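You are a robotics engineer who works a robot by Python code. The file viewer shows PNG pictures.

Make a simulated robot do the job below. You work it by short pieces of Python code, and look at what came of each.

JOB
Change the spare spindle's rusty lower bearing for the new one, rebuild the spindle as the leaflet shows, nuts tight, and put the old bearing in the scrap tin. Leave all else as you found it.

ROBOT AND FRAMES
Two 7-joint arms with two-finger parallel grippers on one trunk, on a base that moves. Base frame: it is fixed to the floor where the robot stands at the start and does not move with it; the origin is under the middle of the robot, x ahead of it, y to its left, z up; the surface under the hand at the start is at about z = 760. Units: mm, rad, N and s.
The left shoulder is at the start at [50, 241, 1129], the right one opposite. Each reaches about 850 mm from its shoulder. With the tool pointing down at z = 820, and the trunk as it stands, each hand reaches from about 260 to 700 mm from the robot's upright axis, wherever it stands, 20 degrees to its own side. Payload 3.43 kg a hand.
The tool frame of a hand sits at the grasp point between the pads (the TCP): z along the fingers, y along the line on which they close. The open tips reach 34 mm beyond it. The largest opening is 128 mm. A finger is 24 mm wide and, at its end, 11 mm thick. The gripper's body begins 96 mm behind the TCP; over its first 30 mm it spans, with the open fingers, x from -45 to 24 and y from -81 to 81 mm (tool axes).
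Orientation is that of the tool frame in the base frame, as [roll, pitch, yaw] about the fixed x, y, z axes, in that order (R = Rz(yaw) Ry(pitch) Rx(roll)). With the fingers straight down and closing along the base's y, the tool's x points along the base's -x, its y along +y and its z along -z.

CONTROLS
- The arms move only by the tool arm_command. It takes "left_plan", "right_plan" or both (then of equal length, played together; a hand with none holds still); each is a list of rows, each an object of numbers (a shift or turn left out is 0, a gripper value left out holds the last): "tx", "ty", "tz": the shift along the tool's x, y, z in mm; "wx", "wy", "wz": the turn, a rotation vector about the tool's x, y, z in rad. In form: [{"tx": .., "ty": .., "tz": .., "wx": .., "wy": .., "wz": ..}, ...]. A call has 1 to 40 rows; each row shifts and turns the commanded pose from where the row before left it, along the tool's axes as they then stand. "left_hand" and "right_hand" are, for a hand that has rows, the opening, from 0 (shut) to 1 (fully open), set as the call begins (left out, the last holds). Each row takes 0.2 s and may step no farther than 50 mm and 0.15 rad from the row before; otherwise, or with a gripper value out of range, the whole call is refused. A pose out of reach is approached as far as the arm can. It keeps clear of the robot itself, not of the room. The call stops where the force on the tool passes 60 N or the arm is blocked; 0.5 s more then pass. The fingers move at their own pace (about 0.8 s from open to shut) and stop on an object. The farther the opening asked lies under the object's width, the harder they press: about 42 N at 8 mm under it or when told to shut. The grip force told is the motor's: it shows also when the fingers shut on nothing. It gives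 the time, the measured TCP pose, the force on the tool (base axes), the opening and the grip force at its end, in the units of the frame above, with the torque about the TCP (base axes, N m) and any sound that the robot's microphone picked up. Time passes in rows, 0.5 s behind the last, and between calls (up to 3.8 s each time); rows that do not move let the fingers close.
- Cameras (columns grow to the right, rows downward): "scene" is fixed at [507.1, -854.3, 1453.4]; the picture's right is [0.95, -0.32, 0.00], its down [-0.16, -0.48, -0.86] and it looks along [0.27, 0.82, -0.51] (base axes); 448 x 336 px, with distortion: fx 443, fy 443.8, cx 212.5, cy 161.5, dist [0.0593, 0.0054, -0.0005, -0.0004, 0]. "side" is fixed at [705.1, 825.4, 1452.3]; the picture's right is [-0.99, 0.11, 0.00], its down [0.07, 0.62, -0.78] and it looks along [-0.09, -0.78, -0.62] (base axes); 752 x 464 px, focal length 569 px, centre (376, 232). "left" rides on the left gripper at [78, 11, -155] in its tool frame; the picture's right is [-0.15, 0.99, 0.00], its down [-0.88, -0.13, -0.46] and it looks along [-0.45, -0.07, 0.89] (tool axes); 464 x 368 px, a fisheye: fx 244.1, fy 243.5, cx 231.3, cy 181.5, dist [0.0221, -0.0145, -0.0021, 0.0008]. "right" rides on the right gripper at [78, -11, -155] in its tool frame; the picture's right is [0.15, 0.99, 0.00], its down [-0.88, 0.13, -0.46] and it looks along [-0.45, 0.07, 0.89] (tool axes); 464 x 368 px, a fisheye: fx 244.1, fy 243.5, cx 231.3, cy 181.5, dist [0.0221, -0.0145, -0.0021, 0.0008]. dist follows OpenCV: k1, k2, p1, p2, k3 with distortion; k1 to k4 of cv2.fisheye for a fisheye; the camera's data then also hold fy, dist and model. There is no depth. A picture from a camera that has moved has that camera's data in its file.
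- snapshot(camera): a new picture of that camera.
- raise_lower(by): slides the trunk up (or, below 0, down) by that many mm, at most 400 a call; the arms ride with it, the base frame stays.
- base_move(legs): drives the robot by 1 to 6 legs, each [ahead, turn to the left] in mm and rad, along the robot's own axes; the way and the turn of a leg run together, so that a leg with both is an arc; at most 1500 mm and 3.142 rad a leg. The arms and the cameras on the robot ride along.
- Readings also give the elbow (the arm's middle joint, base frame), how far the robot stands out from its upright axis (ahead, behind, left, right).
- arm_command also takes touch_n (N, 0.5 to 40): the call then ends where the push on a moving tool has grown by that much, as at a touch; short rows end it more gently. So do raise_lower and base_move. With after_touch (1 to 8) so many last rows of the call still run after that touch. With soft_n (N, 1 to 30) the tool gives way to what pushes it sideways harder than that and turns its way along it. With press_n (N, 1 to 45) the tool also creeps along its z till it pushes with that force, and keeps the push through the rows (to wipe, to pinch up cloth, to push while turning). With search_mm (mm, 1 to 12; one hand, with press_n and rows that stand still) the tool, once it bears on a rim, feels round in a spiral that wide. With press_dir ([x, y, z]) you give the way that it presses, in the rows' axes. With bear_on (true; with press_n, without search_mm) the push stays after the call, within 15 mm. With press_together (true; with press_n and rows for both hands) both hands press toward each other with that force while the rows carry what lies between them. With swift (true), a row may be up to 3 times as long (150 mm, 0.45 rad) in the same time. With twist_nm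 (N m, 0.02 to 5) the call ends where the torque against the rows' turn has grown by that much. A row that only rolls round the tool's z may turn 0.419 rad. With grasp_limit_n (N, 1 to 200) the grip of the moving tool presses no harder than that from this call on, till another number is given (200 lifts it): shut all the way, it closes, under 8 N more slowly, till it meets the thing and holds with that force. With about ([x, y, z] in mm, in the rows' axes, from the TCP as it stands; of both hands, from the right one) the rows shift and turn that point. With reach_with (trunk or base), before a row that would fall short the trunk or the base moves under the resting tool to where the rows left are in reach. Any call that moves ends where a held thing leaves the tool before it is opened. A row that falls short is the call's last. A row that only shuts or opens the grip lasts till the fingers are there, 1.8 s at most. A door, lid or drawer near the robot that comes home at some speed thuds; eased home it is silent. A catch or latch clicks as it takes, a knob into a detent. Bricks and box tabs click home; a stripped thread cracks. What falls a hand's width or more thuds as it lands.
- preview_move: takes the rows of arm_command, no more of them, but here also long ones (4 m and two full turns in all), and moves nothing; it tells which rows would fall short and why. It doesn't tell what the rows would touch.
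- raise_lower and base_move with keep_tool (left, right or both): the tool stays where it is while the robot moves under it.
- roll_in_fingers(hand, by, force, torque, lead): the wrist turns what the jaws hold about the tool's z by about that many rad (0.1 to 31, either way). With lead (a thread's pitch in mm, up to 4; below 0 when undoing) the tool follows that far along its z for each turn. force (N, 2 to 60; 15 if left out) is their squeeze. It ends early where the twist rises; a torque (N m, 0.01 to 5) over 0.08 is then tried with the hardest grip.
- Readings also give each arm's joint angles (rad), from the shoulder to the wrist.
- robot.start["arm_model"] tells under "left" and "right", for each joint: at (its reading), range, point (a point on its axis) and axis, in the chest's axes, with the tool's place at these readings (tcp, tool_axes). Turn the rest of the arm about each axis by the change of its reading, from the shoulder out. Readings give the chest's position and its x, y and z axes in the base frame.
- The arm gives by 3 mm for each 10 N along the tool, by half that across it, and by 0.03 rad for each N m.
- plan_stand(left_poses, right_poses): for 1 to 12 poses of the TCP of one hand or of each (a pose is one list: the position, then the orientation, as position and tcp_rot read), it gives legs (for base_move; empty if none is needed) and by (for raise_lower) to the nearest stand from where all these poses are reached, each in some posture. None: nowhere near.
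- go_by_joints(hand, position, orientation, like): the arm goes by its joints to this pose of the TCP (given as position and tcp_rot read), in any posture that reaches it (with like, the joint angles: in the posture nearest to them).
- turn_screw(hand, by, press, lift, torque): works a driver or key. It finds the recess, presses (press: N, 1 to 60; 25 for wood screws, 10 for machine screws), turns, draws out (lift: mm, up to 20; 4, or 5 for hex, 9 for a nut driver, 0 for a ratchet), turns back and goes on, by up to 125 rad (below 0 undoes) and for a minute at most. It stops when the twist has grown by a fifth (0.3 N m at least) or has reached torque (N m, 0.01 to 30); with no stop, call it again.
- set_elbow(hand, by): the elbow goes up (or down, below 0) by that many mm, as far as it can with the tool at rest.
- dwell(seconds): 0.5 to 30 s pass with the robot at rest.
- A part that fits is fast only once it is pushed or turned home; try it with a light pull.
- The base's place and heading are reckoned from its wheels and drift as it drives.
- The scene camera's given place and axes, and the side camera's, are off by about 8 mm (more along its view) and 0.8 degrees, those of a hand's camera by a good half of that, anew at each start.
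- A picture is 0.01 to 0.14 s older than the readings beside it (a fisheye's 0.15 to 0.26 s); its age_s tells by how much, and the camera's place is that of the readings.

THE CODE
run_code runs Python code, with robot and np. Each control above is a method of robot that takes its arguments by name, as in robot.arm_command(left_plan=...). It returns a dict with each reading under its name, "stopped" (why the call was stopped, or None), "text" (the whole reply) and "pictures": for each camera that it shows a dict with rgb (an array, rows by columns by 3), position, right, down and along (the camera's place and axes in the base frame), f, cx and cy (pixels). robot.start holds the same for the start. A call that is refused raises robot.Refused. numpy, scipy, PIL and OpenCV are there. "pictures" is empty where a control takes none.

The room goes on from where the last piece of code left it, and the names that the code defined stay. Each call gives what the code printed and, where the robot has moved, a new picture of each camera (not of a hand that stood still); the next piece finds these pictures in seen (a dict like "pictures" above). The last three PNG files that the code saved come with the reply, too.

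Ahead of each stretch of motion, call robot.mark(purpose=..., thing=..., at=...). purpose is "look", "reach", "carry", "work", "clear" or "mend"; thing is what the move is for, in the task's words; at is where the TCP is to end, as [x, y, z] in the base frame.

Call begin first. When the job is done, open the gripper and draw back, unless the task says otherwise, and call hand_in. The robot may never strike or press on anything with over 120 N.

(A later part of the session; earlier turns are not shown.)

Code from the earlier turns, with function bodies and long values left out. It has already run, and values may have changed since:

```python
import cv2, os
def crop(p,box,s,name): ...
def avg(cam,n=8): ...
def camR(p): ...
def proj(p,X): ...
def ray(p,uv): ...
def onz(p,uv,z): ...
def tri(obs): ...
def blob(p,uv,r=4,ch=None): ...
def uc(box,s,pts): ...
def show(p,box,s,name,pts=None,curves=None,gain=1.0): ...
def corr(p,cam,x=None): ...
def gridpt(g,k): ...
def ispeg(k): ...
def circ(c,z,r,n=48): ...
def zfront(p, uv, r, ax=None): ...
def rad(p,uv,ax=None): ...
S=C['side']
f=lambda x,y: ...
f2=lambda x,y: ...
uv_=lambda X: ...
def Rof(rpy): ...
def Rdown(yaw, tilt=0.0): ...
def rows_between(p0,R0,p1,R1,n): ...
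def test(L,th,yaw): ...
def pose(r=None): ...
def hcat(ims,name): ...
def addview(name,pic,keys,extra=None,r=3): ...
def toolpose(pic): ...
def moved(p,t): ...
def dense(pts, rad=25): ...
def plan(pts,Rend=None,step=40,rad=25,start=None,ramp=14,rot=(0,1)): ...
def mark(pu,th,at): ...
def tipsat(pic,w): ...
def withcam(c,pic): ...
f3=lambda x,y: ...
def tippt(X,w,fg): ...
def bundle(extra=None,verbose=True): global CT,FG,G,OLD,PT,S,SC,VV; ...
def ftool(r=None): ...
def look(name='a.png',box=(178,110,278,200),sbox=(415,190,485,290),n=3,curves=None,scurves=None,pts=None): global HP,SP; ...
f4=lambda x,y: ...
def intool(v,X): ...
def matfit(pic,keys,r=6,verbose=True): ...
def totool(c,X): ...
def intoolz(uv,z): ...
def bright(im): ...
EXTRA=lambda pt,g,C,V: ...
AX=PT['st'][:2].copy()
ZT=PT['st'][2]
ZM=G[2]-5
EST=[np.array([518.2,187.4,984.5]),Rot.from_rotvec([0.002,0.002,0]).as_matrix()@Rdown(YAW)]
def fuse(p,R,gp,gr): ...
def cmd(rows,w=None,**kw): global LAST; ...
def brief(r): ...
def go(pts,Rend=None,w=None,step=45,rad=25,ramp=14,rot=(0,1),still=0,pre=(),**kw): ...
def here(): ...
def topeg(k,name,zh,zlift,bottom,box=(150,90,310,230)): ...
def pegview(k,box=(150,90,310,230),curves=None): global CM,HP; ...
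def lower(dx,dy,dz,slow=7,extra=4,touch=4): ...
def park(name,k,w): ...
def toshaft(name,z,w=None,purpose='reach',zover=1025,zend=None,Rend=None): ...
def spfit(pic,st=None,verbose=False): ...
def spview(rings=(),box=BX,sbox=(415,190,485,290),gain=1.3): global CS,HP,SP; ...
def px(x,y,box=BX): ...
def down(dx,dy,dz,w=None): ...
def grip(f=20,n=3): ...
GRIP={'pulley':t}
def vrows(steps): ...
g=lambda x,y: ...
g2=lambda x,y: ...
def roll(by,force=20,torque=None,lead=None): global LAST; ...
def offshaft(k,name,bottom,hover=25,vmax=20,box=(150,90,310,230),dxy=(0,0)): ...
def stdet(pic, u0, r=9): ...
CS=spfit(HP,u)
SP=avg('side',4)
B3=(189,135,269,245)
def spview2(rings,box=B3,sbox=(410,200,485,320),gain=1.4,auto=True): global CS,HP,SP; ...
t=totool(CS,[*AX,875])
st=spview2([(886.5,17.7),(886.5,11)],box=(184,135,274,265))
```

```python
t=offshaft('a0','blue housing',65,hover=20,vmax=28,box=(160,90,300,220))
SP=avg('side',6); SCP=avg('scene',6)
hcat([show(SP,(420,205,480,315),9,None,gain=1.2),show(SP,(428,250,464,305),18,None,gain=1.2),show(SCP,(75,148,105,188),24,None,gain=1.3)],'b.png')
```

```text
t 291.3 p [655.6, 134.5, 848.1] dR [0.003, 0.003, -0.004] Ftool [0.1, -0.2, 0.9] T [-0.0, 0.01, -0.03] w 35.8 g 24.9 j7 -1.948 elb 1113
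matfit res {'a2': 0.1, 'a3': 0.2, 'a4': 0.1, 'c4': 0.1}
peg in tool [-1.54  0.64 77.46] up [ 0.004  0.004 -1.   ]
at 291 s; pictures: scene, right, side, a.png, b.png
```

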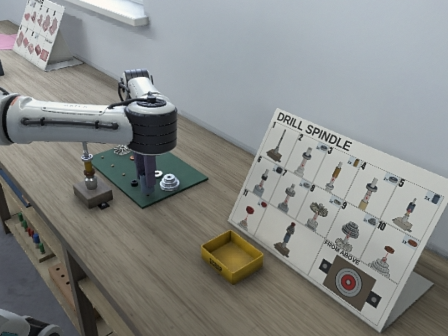

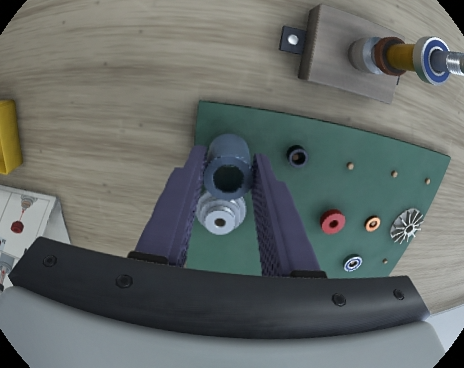

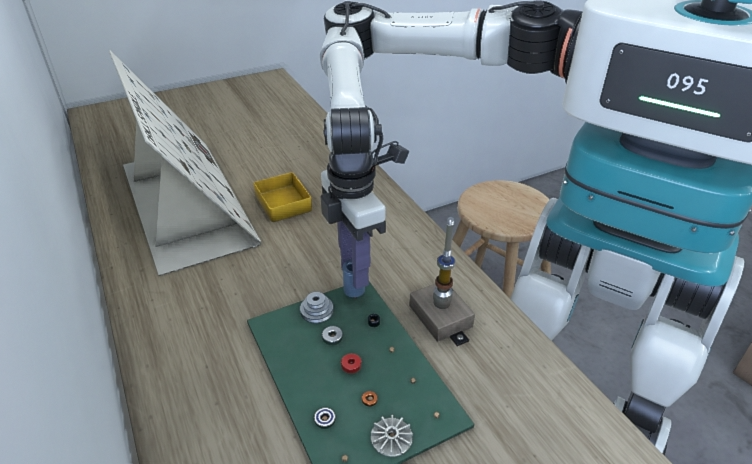

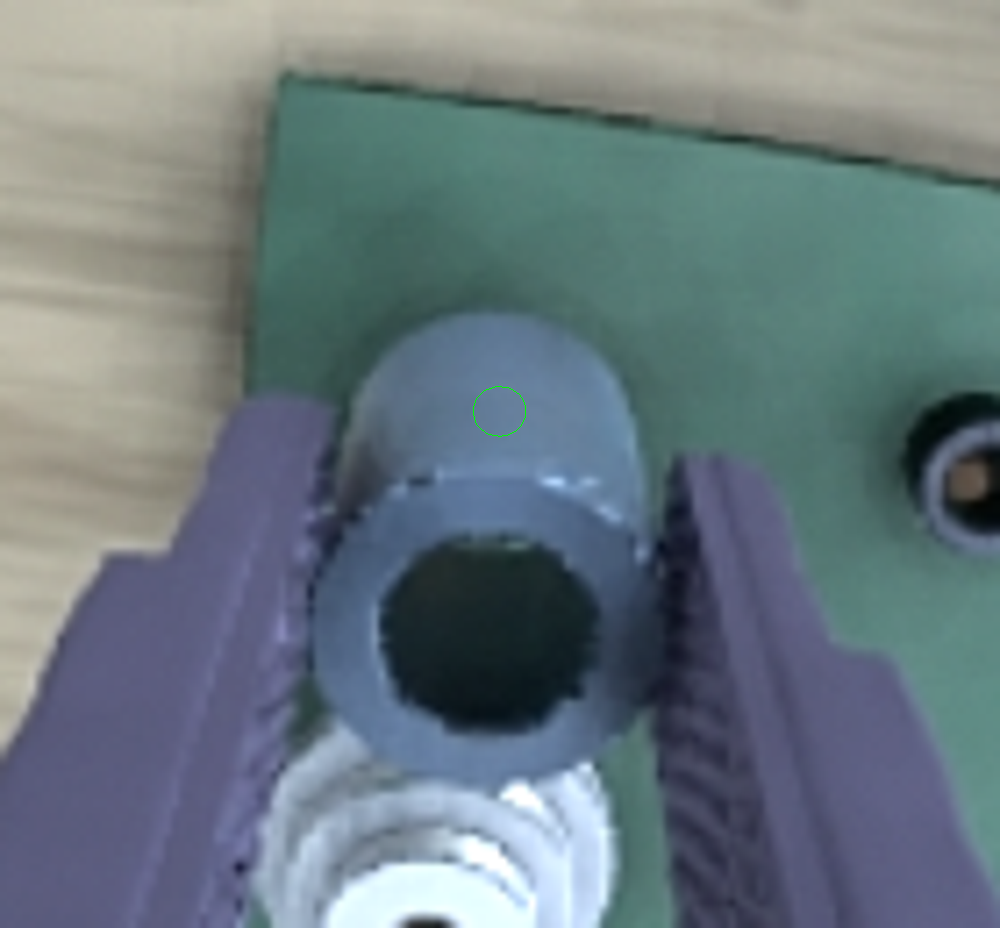

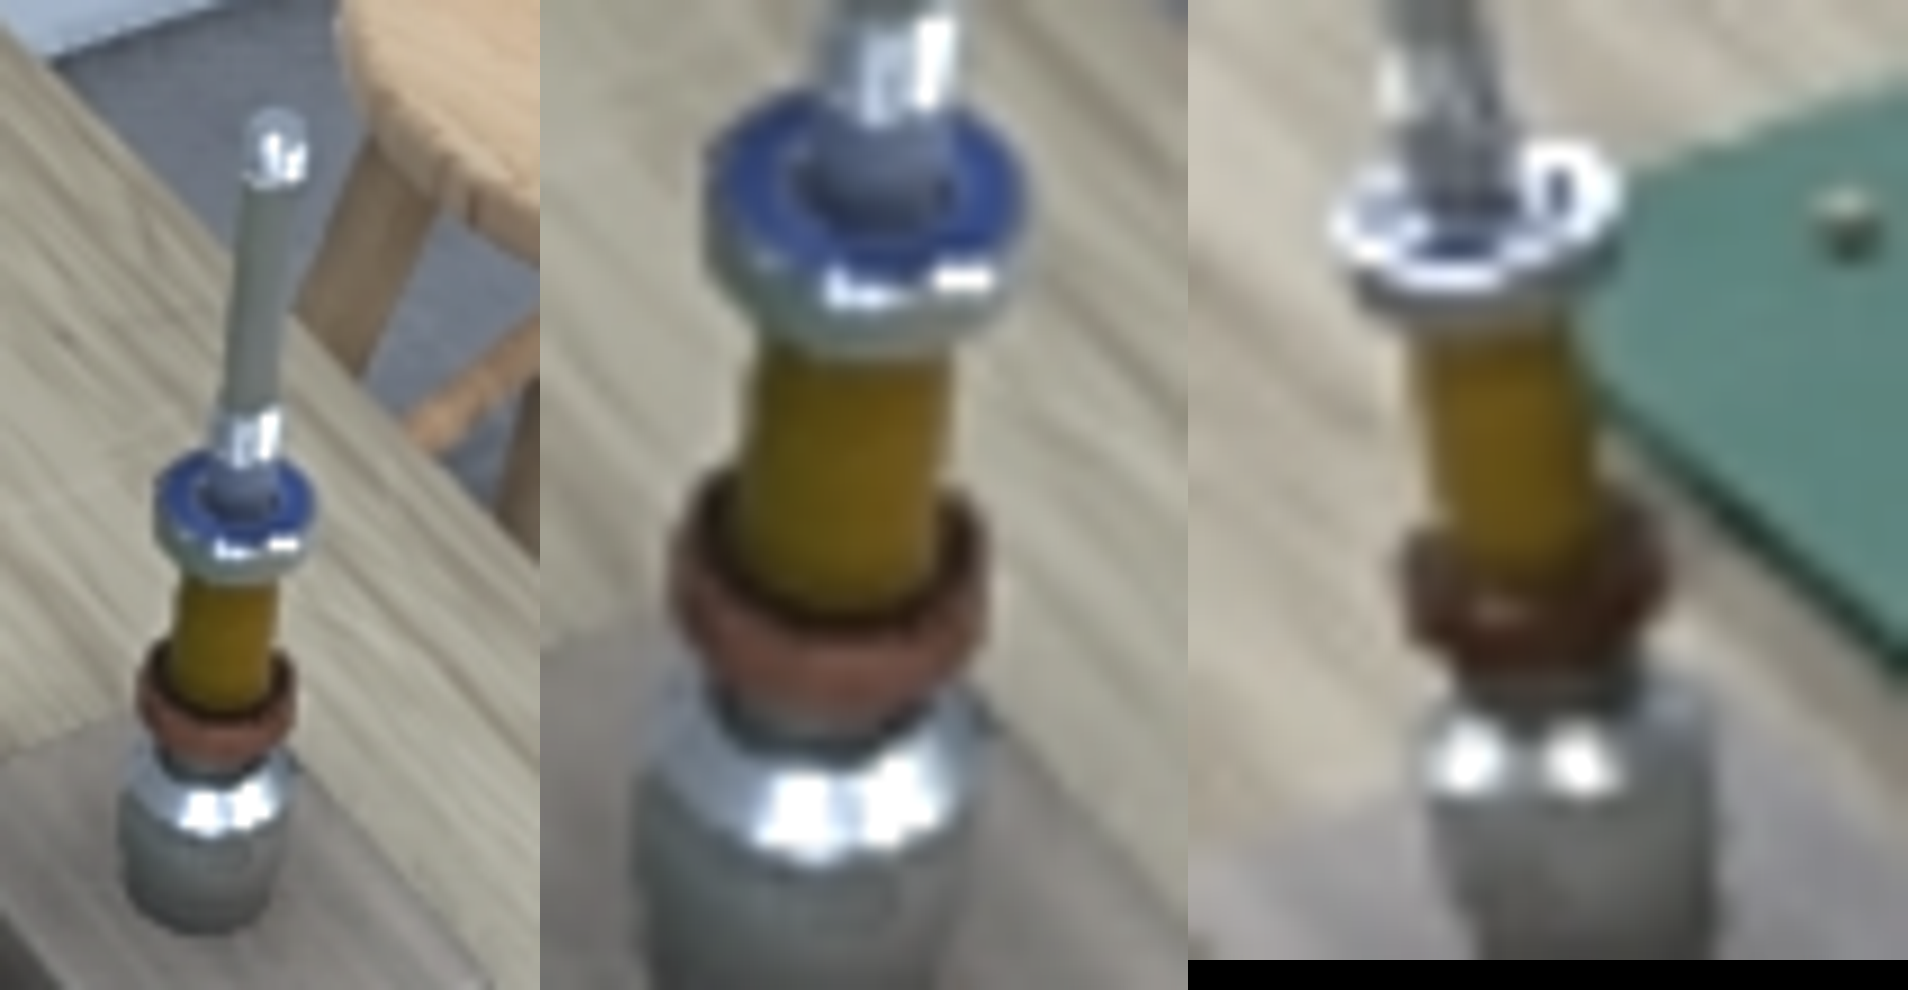

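```python
g=lambda x,y: uc((428,250),18,(x-540,y))
print('ub sides',rad(S,g(703,190)),rad(S,g(1032,205)),'front top',zfront(S,g(862,297),14),'front bottom',zfront(S,g(857,362),14))
print('spacer',rad(S,g(748,430)),rad(S,g(948,445)),'foot',zfront(S,g(835,610),9))
print('lb sides',rad(S,g(672,555)),rad(S,g(990,570)),'front top',zfront(S,g(826,655),14),'front bottom',zfront(S,g(822,718),14),'neck',rad(S,g(722,710)),rad(S,g(925,715)),zfront(S,g(818,765),9.5))
HH=HP; CH=CM
lower(t[0]*.5,t[1]*.5,t[2]+5-65)
t=pegview('a0',(160,90,300,220))
show(HH,(335,15,464,110),11,'b.png',None,[proj(CH,circ(AX,z,14)) for z in(834,842,874,882)],gain=1.2)
```

```text
ub sides (14.1, np.float64(880.2)) (-13.7, np.float64(882.5)) front top 882.2383394974562 front bottom 874.8972951459401
spacer (8.3, np.float64(853.2)) (-8.9, np.float64(854.0)) foot 841.399945647726
lb sides (13.9, np.float64(837.6)) (-13.8, np.float64(840.1)) front top 840.7189669555617 front bottom 833.1779849153708 neck (8.2, np.float64(819.4)) (-9.6, np.float64(821.7)) 823.1126216177133
t 293.3 p [656.3, 135.8, 832.4] dR [0.003, 0.003, -0.004] Ftool [-0.0, 0.3, 0.1] T [0.05, -0.05, 0.01] w 35.8 g 25.1 j7 -1.946 elb 1111
    stopped in row 6 (right hand): the force on the tool changed by as much as was asked; the commanded pose now lies on the row's line, as far along as the tool got
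matfit res {'a2': 0.1, 'a3': 0.0, 'a4': 0.1, 'c4': 0.1}
peg in tool [ 0.11  0.35 59.58] up [ 0.003  0.003 -1.   ]
at 293 s; pictures: scene, right, side, a.png, b.png
```

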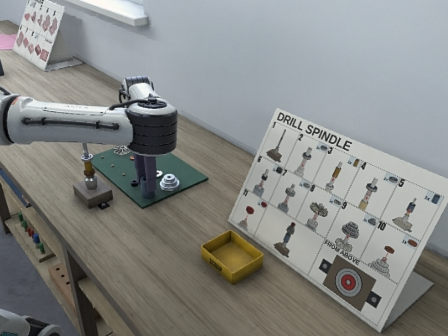

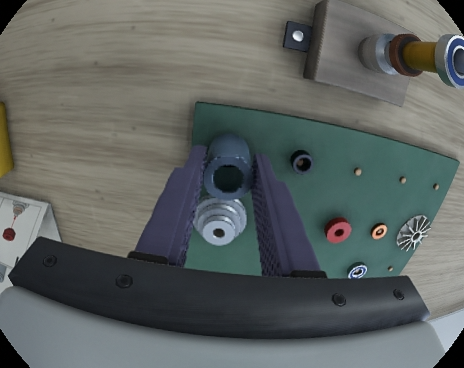

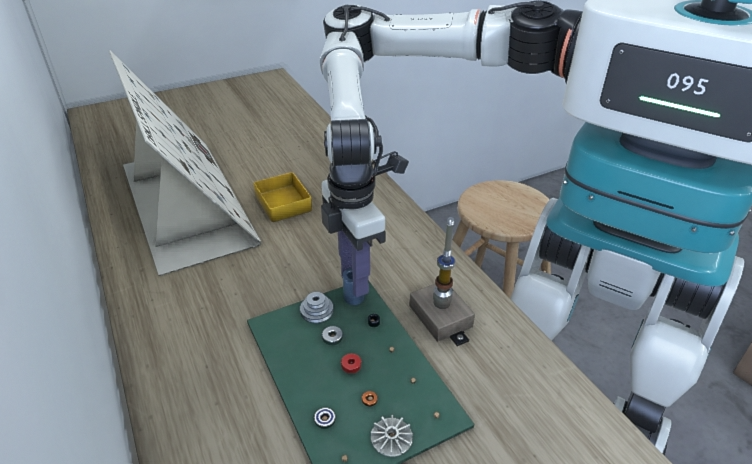

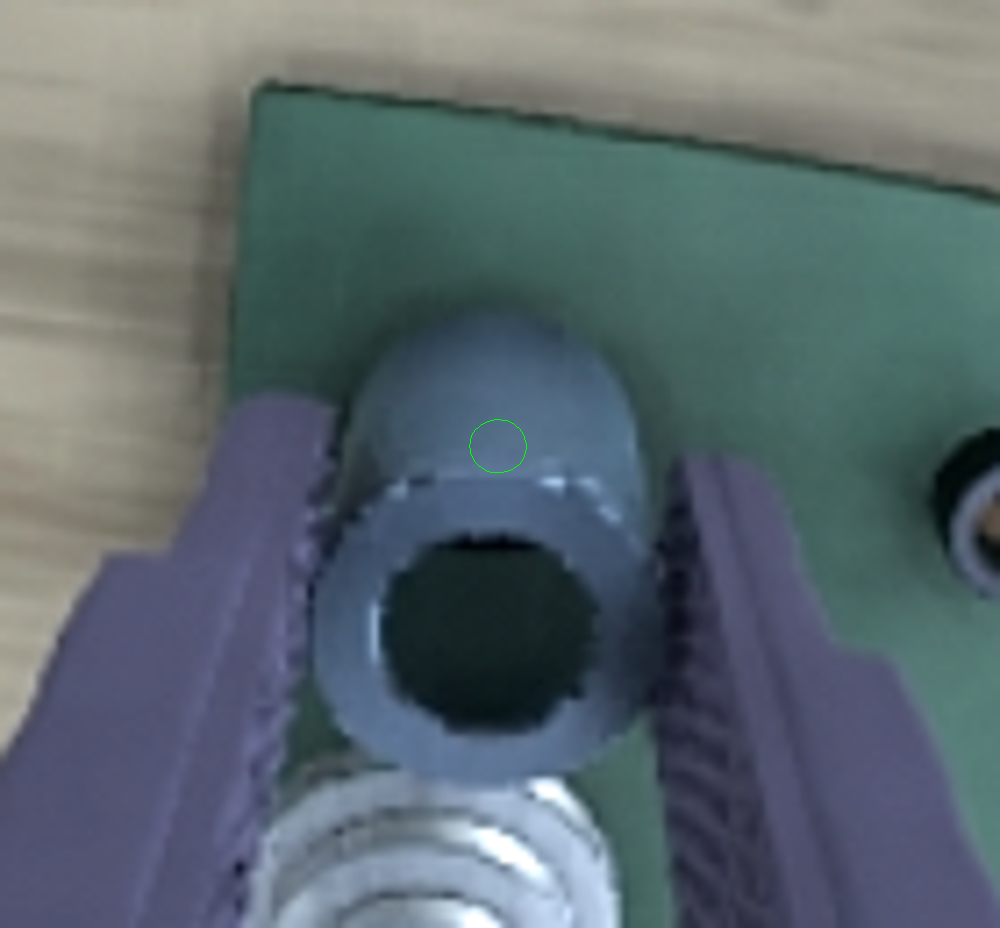

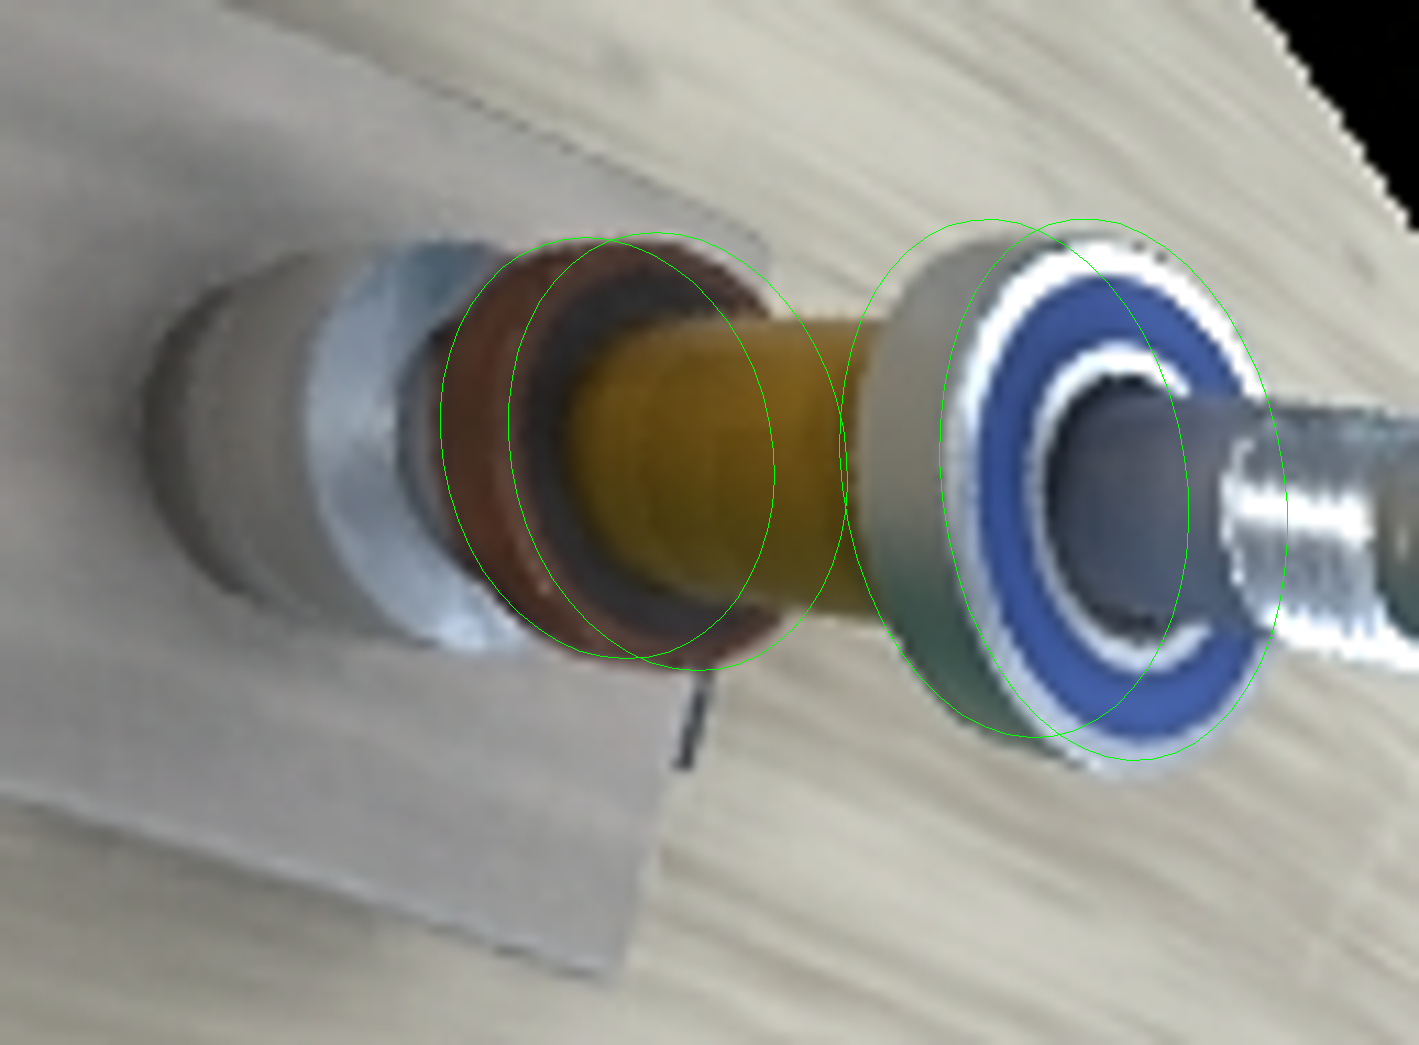

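```python
park('blue housing','a0',46)
toshaft('upper bearing',928,w=44,zend=911)
st=spview2([(883,14)])
```

```text
t 294.1 p [656.3, 135.8, 832.4] dR [0.003, 0.003, -0.004] Ftool [-0.4, -0.3, -0.4] T [0.01, 0.01, -0.01] w 45.5 g 0.1 j7 -1.946 elb 1111
t 296.9 p [518.5, 186.7, 928.2] dR [-0.001, 0.001, -0.003] Ftool [-0.4, 0.8, 0.3] T [-0.02, -0.01, -0.0] w 43.5 g 0.2 j7 -1.405 elb 1130
spfit n 4 res [0.1, 0.2, 0.1, 0.1] shaft top in tool [ -0.71   1.42 -32.06] up [ 0.     0.003 -1.   ]
end face px radius 6.3
st px off [-2.  -1.2]
spfit n 5 res [0.1, 0.2, 0.1, 0.1, 0.0] shaft top in tool [ -0.56   0.29 -31.35] up [ 0.002 -0.002 -1.   ]
at 297 s; pictures: scene, right, side, a.png
```

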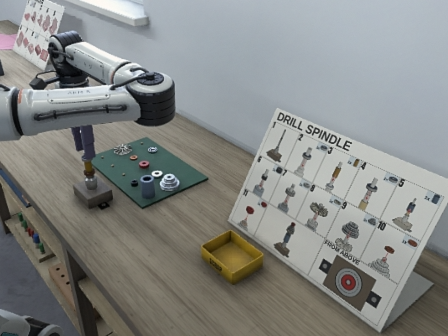

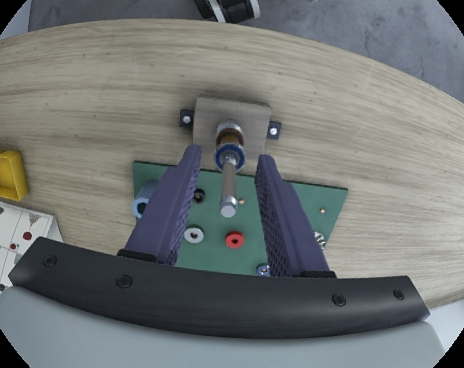

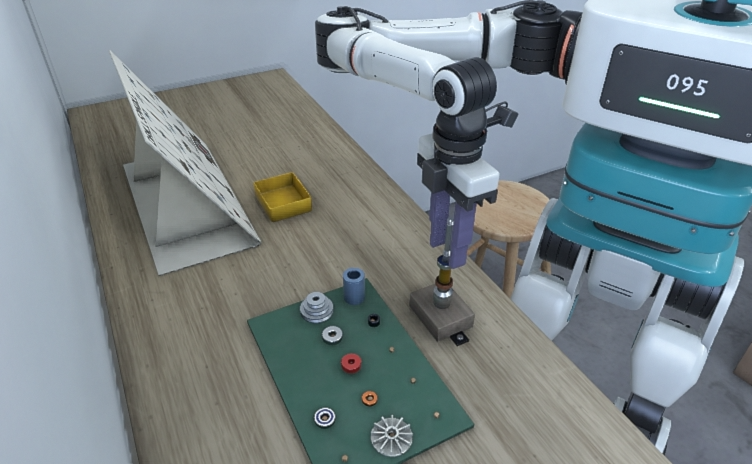

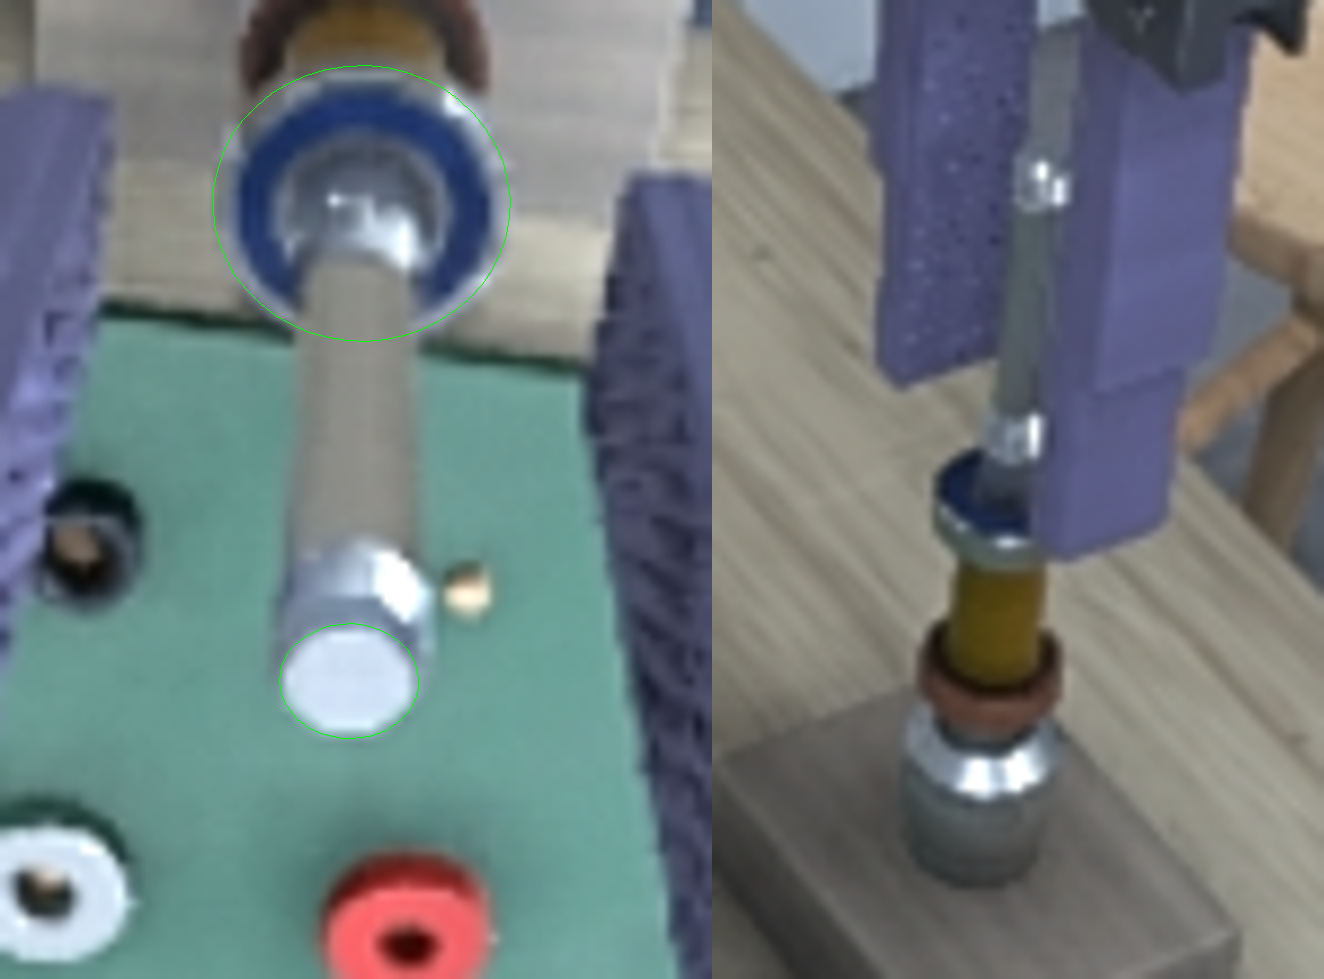

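```python
t=totool(CS,[*AX,879]); print(t,EST[0],toolpose(HP)[0])
down(t[0]*.6,t[1]*.6,EST[0][2]-911,w=37); grip(20,4)
st=spview2([(883,14)],box=(184,135,274,255)); GRIP['ub']=st; print(EST[0],toolpose(HP)[0])
```

```text
[-0.70643981  0.43207561 51.90380436] [518.40729059 187.7618254  928.08      ] [518.51626882 185.21977248 928.61803206]
t 297.8 p [519.4, 189.6, 910.0] dR [-0.002, 0.003, -0.003] Ftool [-0.4, 0.6, -0.7] T [-0.02, -0.04, 0.04] w 37.6 g 0.1 j7 -1.41 elb 1122
t 299.8 p [519.4, 189.6, 910.1] dR [-0.002, 0.003, -0.003] Ftool [-0.3, -0.1, -0.1] T [-0.0, 0.0, 0.03] w 26.8 g 20.5 j7 -1.41 elb 1122
spfit n 4 res [0.1, 0.3, 0.0, 0.0] shaft top in tool [  1.16   0.61 -53.38] up [ 0.005  0.001 -1.   ]
end face px radius 10.2
st px off [ 1.8 -3.1]
[519.1519567  189.07846534 910.39996891] [520.17971861 188.24313217 909.24266269]
at 300 s; pictures: scene, right, side, a.png
```

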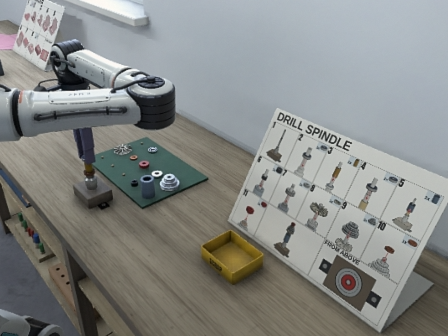

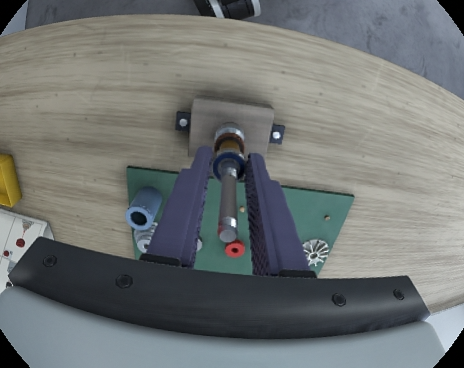

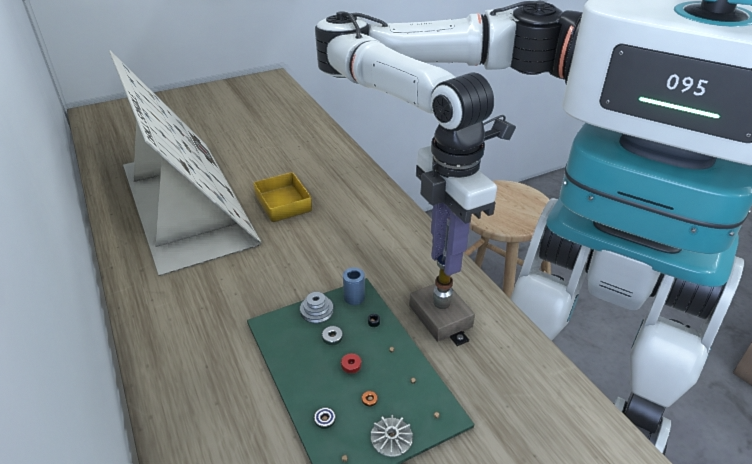

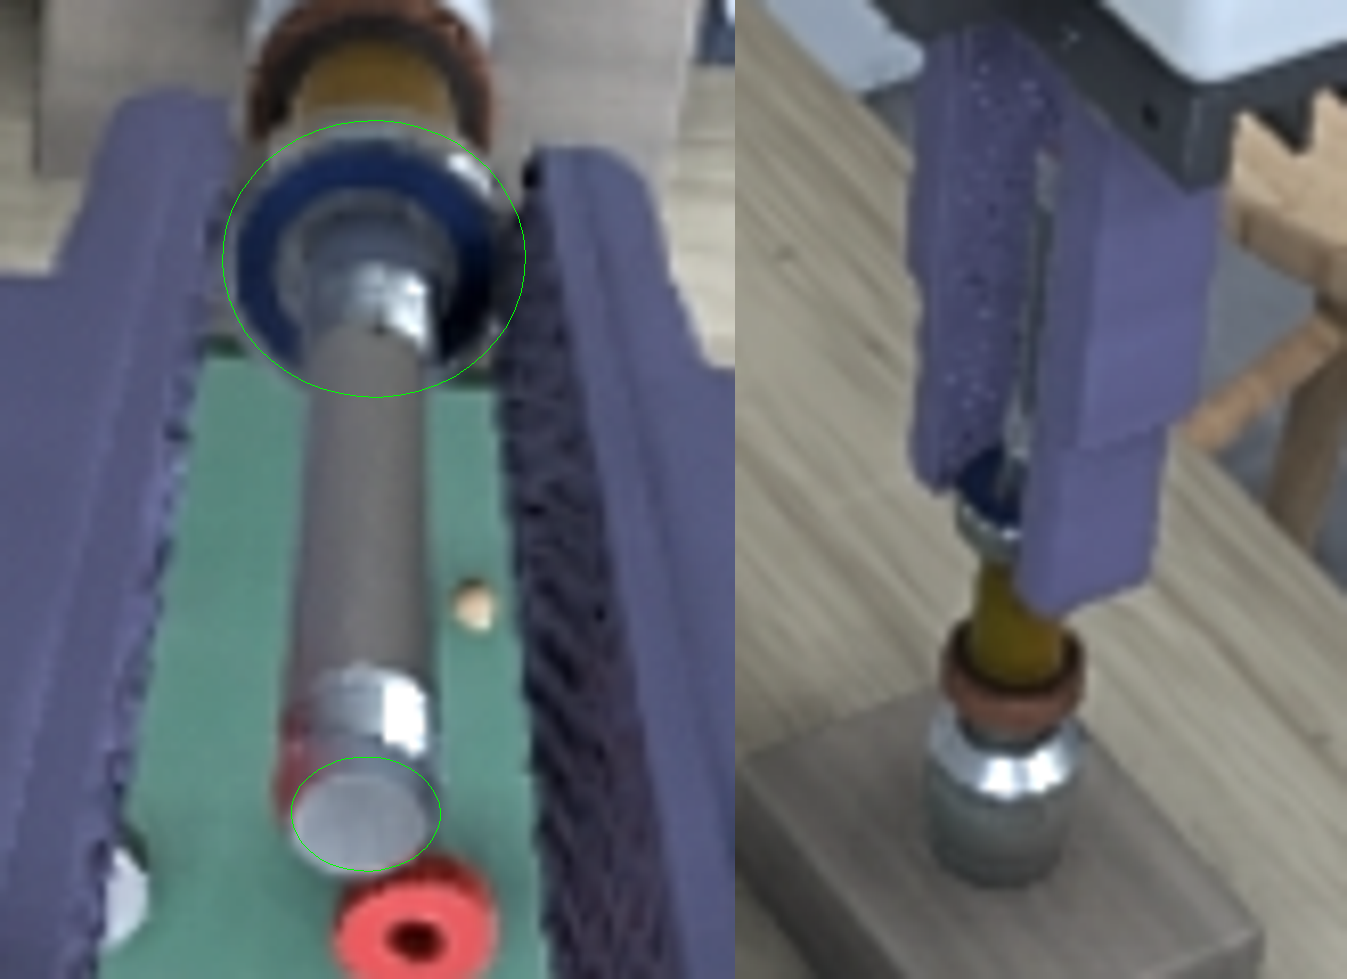

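```python
mark('carry','upper bearing',[*gridpt(G,'a3')[:2],ZM+35.5])
r=cmd(vrows([2,4,8,8,8]),touch_n=10)
if not r['stopped']:
    t=offshaft('a3','upper bearing',35.5,hover=22,vmax=26,box=(170,110,290,210))
```

```text
t 301.5 p [518.5, 189.0, 940.6] dR [-0.002, 0.003, -0.003] Ftool [0.2, -0.0, -0.1] T [-0.01, -0.01, -0.01] w 26.8 g 20.7 j7 -1.401 elb 1133
t 305.0 p [586.8, 319.5, 822.8] dR [-0.001, 0.001, -0.003] Ftool [-0.1, 0.4, -0.8] T [0.01, -0.01, 0.0] w 26.8 g 20.6 j7 -1.695 elb 1088
matfit res {'a2': 0.1, 'a4': 0.1, 'c4': 6.9}
peg in tool [-0.91 -0.59 50.87] up [ 0.002 -0.001 -1.   ]
at 305 s; pictures: scene, right, side, a.png
```

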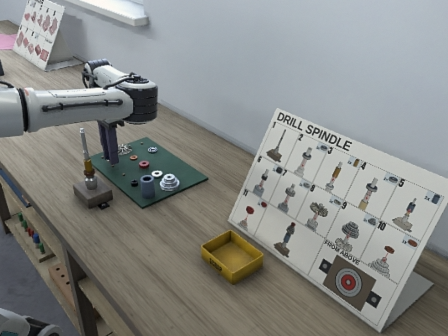

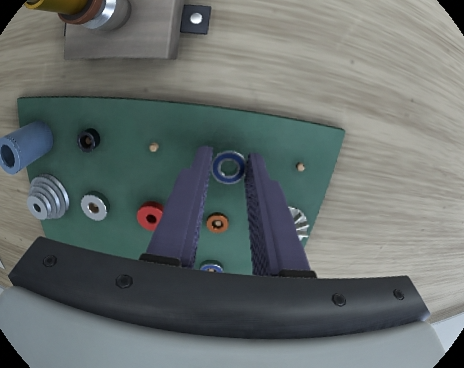

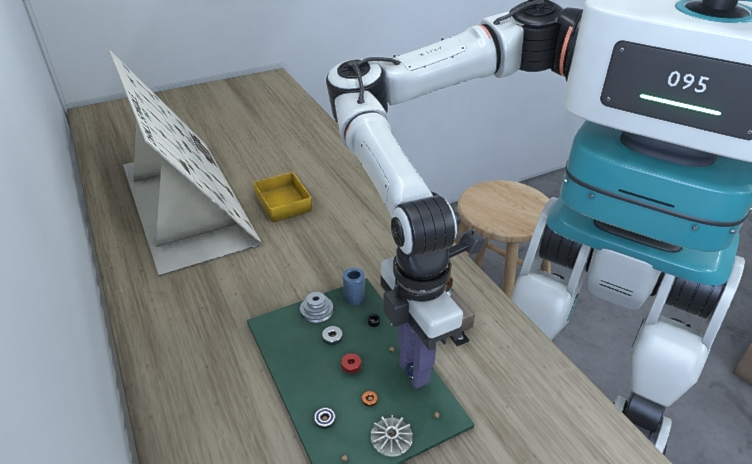

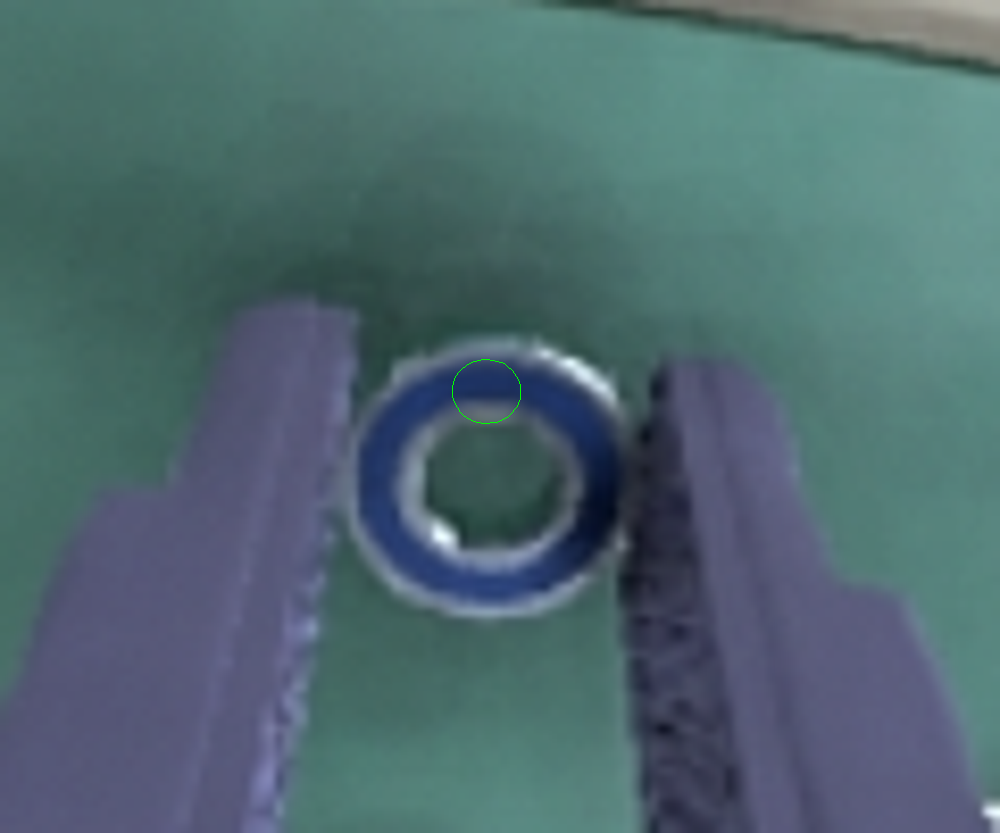

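```python
o=intoolz(uc((170,110),1000/120,(490,485)),26.5); print('bore in tool',o.round(2))
lower((t[0]-o[0])*.6,(t[1]-o[1])*.6,t[2]+5-35.5)
t=pegview('a3',(190,130,270,200))
```

```text
bore in tool [-0.37 -0.04 26.5 ]
t 307.2 p [588.1, 318.2, 801.1] dR [-0.002, 0.003, -0.003] Ftool [0.7, -0.4, -1.3] T [0.02, 0.02, -0.01] w 26.8 g 20.8 j7 -1.702 elb 1080
    stopped in row 6 (right hand): the force on the tool changed by as much as was asked; the commanded pose now lies on the row's line, as far along as the tool got
matfit res {'a2': 0.0, 'a4': 0.1, 'c4': 2.9}
peg in tool [-2.000e-02  3.500e-01  3.097e+01] up [ 0.001 -0.001 -1.   ]
at 307 s; pictures: scene, right, side, a.png
```

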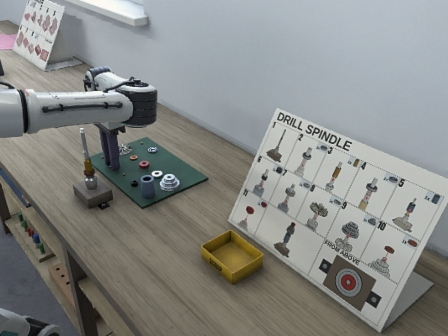

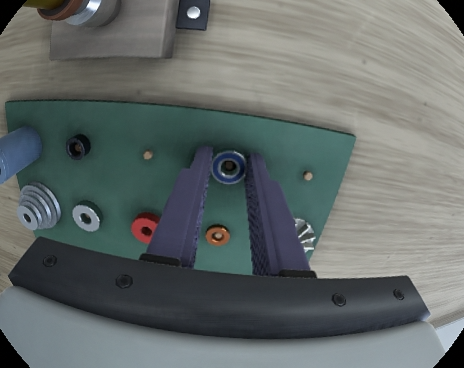

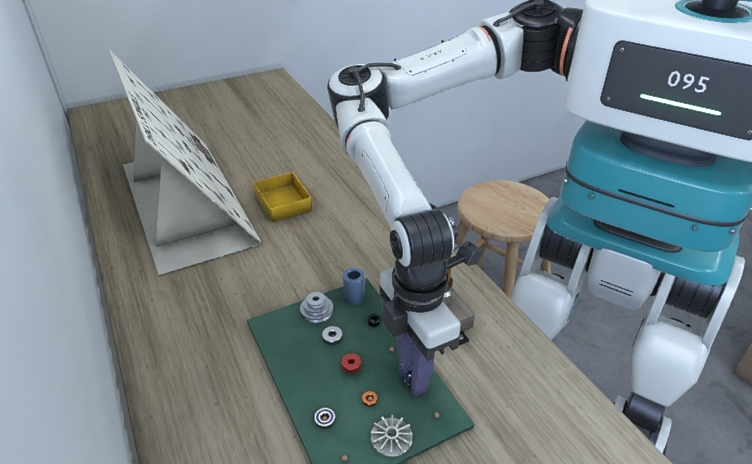

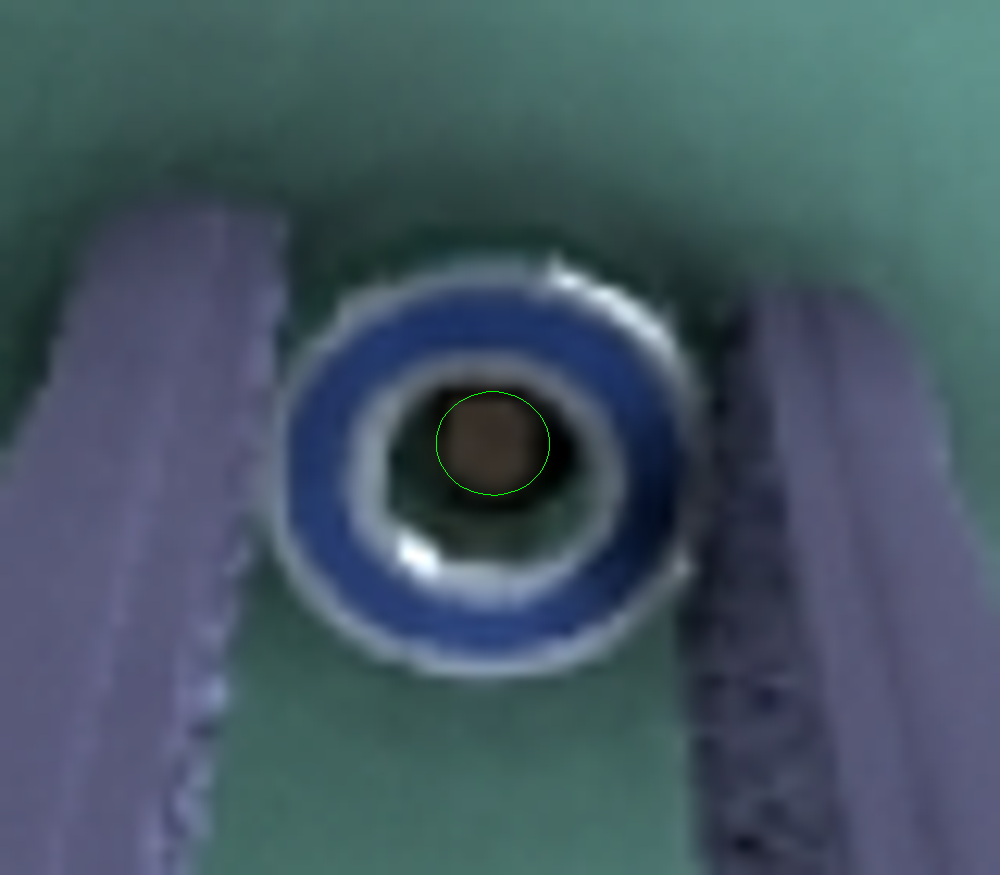

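```python
park('upper bearing','a3',37)
toshaft('brass spacer',893,w=34)
B4=(184,135,274,285)
st=spview2([(875,9)],box=B4); print(EST[0],toolpose(HP)[0],totool(CS,[*AX,866]))
```

```text
t 307.9 p [588.1, 318.2, 801.1] dR [-0.001, 0.004, 0.004] Ftool [-0.3, 0.1, -0.3] T [0.01, 0.07, 0.01] w 37.2 g 0.0 j7 -1.71 elb 1080
t 310.9 p [517.1, 190.6, 893.5] dR [-0.001, 0.004, 0.004] Ftool [0.6, -0.7, -0.6] T [0.06, 0.02, -0.03] w 34.1 g 0.1 j7 -1.414 elb 1131
spfit n 4 res [0.3, 0.1, 0.1, 0.0] shaft top in tool [ -0.54  -1.9  -67.25] up [ 0.003 -0.002 -1.   ]
end face px radius 14.7
st px off [-0.2 -0. ]
spfit n 5 res [0.3, 0.1, 0.1, 0.0, 0.0] shaft top in tool [ -0.56  -2.   -67.22] up [ 0.003 -0.002 -1.   ]
[517.84729059 189.3218254  893.2       ] [517.20832805 191.4493148  893.22556502] [-0.88736577 -1.78420602 29.0344705 ]
at 311 s; pictures: scene, right, side, a.png
```

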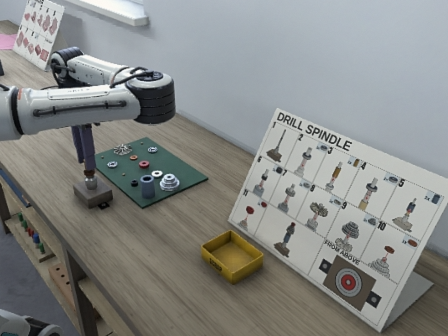

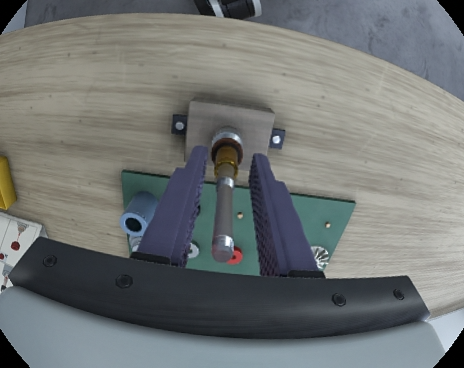

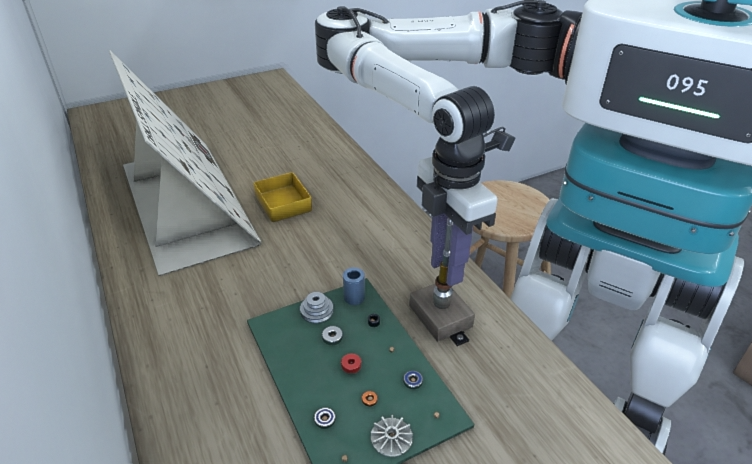

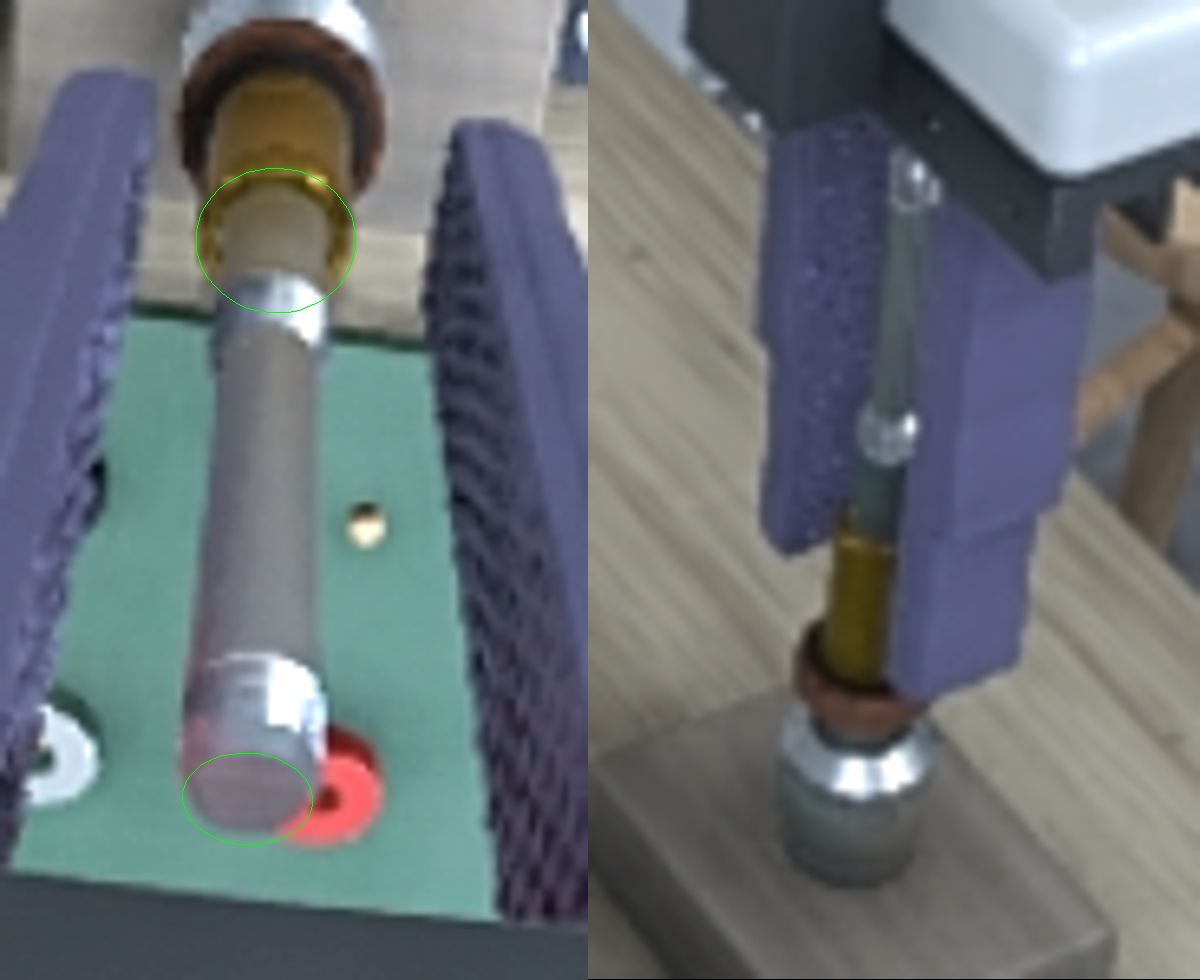

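```python
cmd([dict(tx=-0.2,ty=-1.4),dict(tz=0),dict(tz=0),dict(tz=0)],w=0,grasp_limit_n=20)
st=spview2([(875,9)],box=B4,auto=False); GRIP['spacer']=st; os.rename('a.png','b.png')
mark('carry','brass spacer',[*gridpt(G,'a4')[:2],ZM+52])
r=cmd(vrows([2,4,8,10,10,10,10,10]),touch_n=10)
if not r['stopped']:
    t=offshaft('a4','brass spacer',52,hover=22,vmax=26,box=(170,110,290,210))
```

```text
t 312.6 p [517.8, 188.2, 892.3] dR [-0.001, 0.004, 0.004] Ftool [-0.3, 0.1, -0.5] T [0.01, 0.04, 0.0] w 17.4 g 20.7 j7 -1.417 elb 1132
spfit n 3 res [0.1, 0.0, 0.1] shaft top in tool [  0.08  -0.   -70.51] up [ 0.004  0.001 -1.   ]
t 315.7 p [516.8, 188.1, 957.7] dR [-0.001, 0.004, 0.004] Ftool [-0.0, -0.2, 0.2] T [-0.02, -0.05, 0.01] w 17.3 g 20.1 j7 -1.414 elb 1156
t 319.2 p [566.6, 381.8, 839.7] dR [0.002, 0.003, 0.004] Ftool [-0.2, 0.8, -0.2] T [-0.01, -0.0, -0.0] w 17.3 g 20.2 j7 -1.703 elb 1104
matfit res {'a2': 0.0, 'c4': 0.0}
peg in tool [ 1.43  0.33 73.21] up [ 0.001 -0.    -1.   ]
at 319 s; pictures: scene, right, side, b.png, a.png
```

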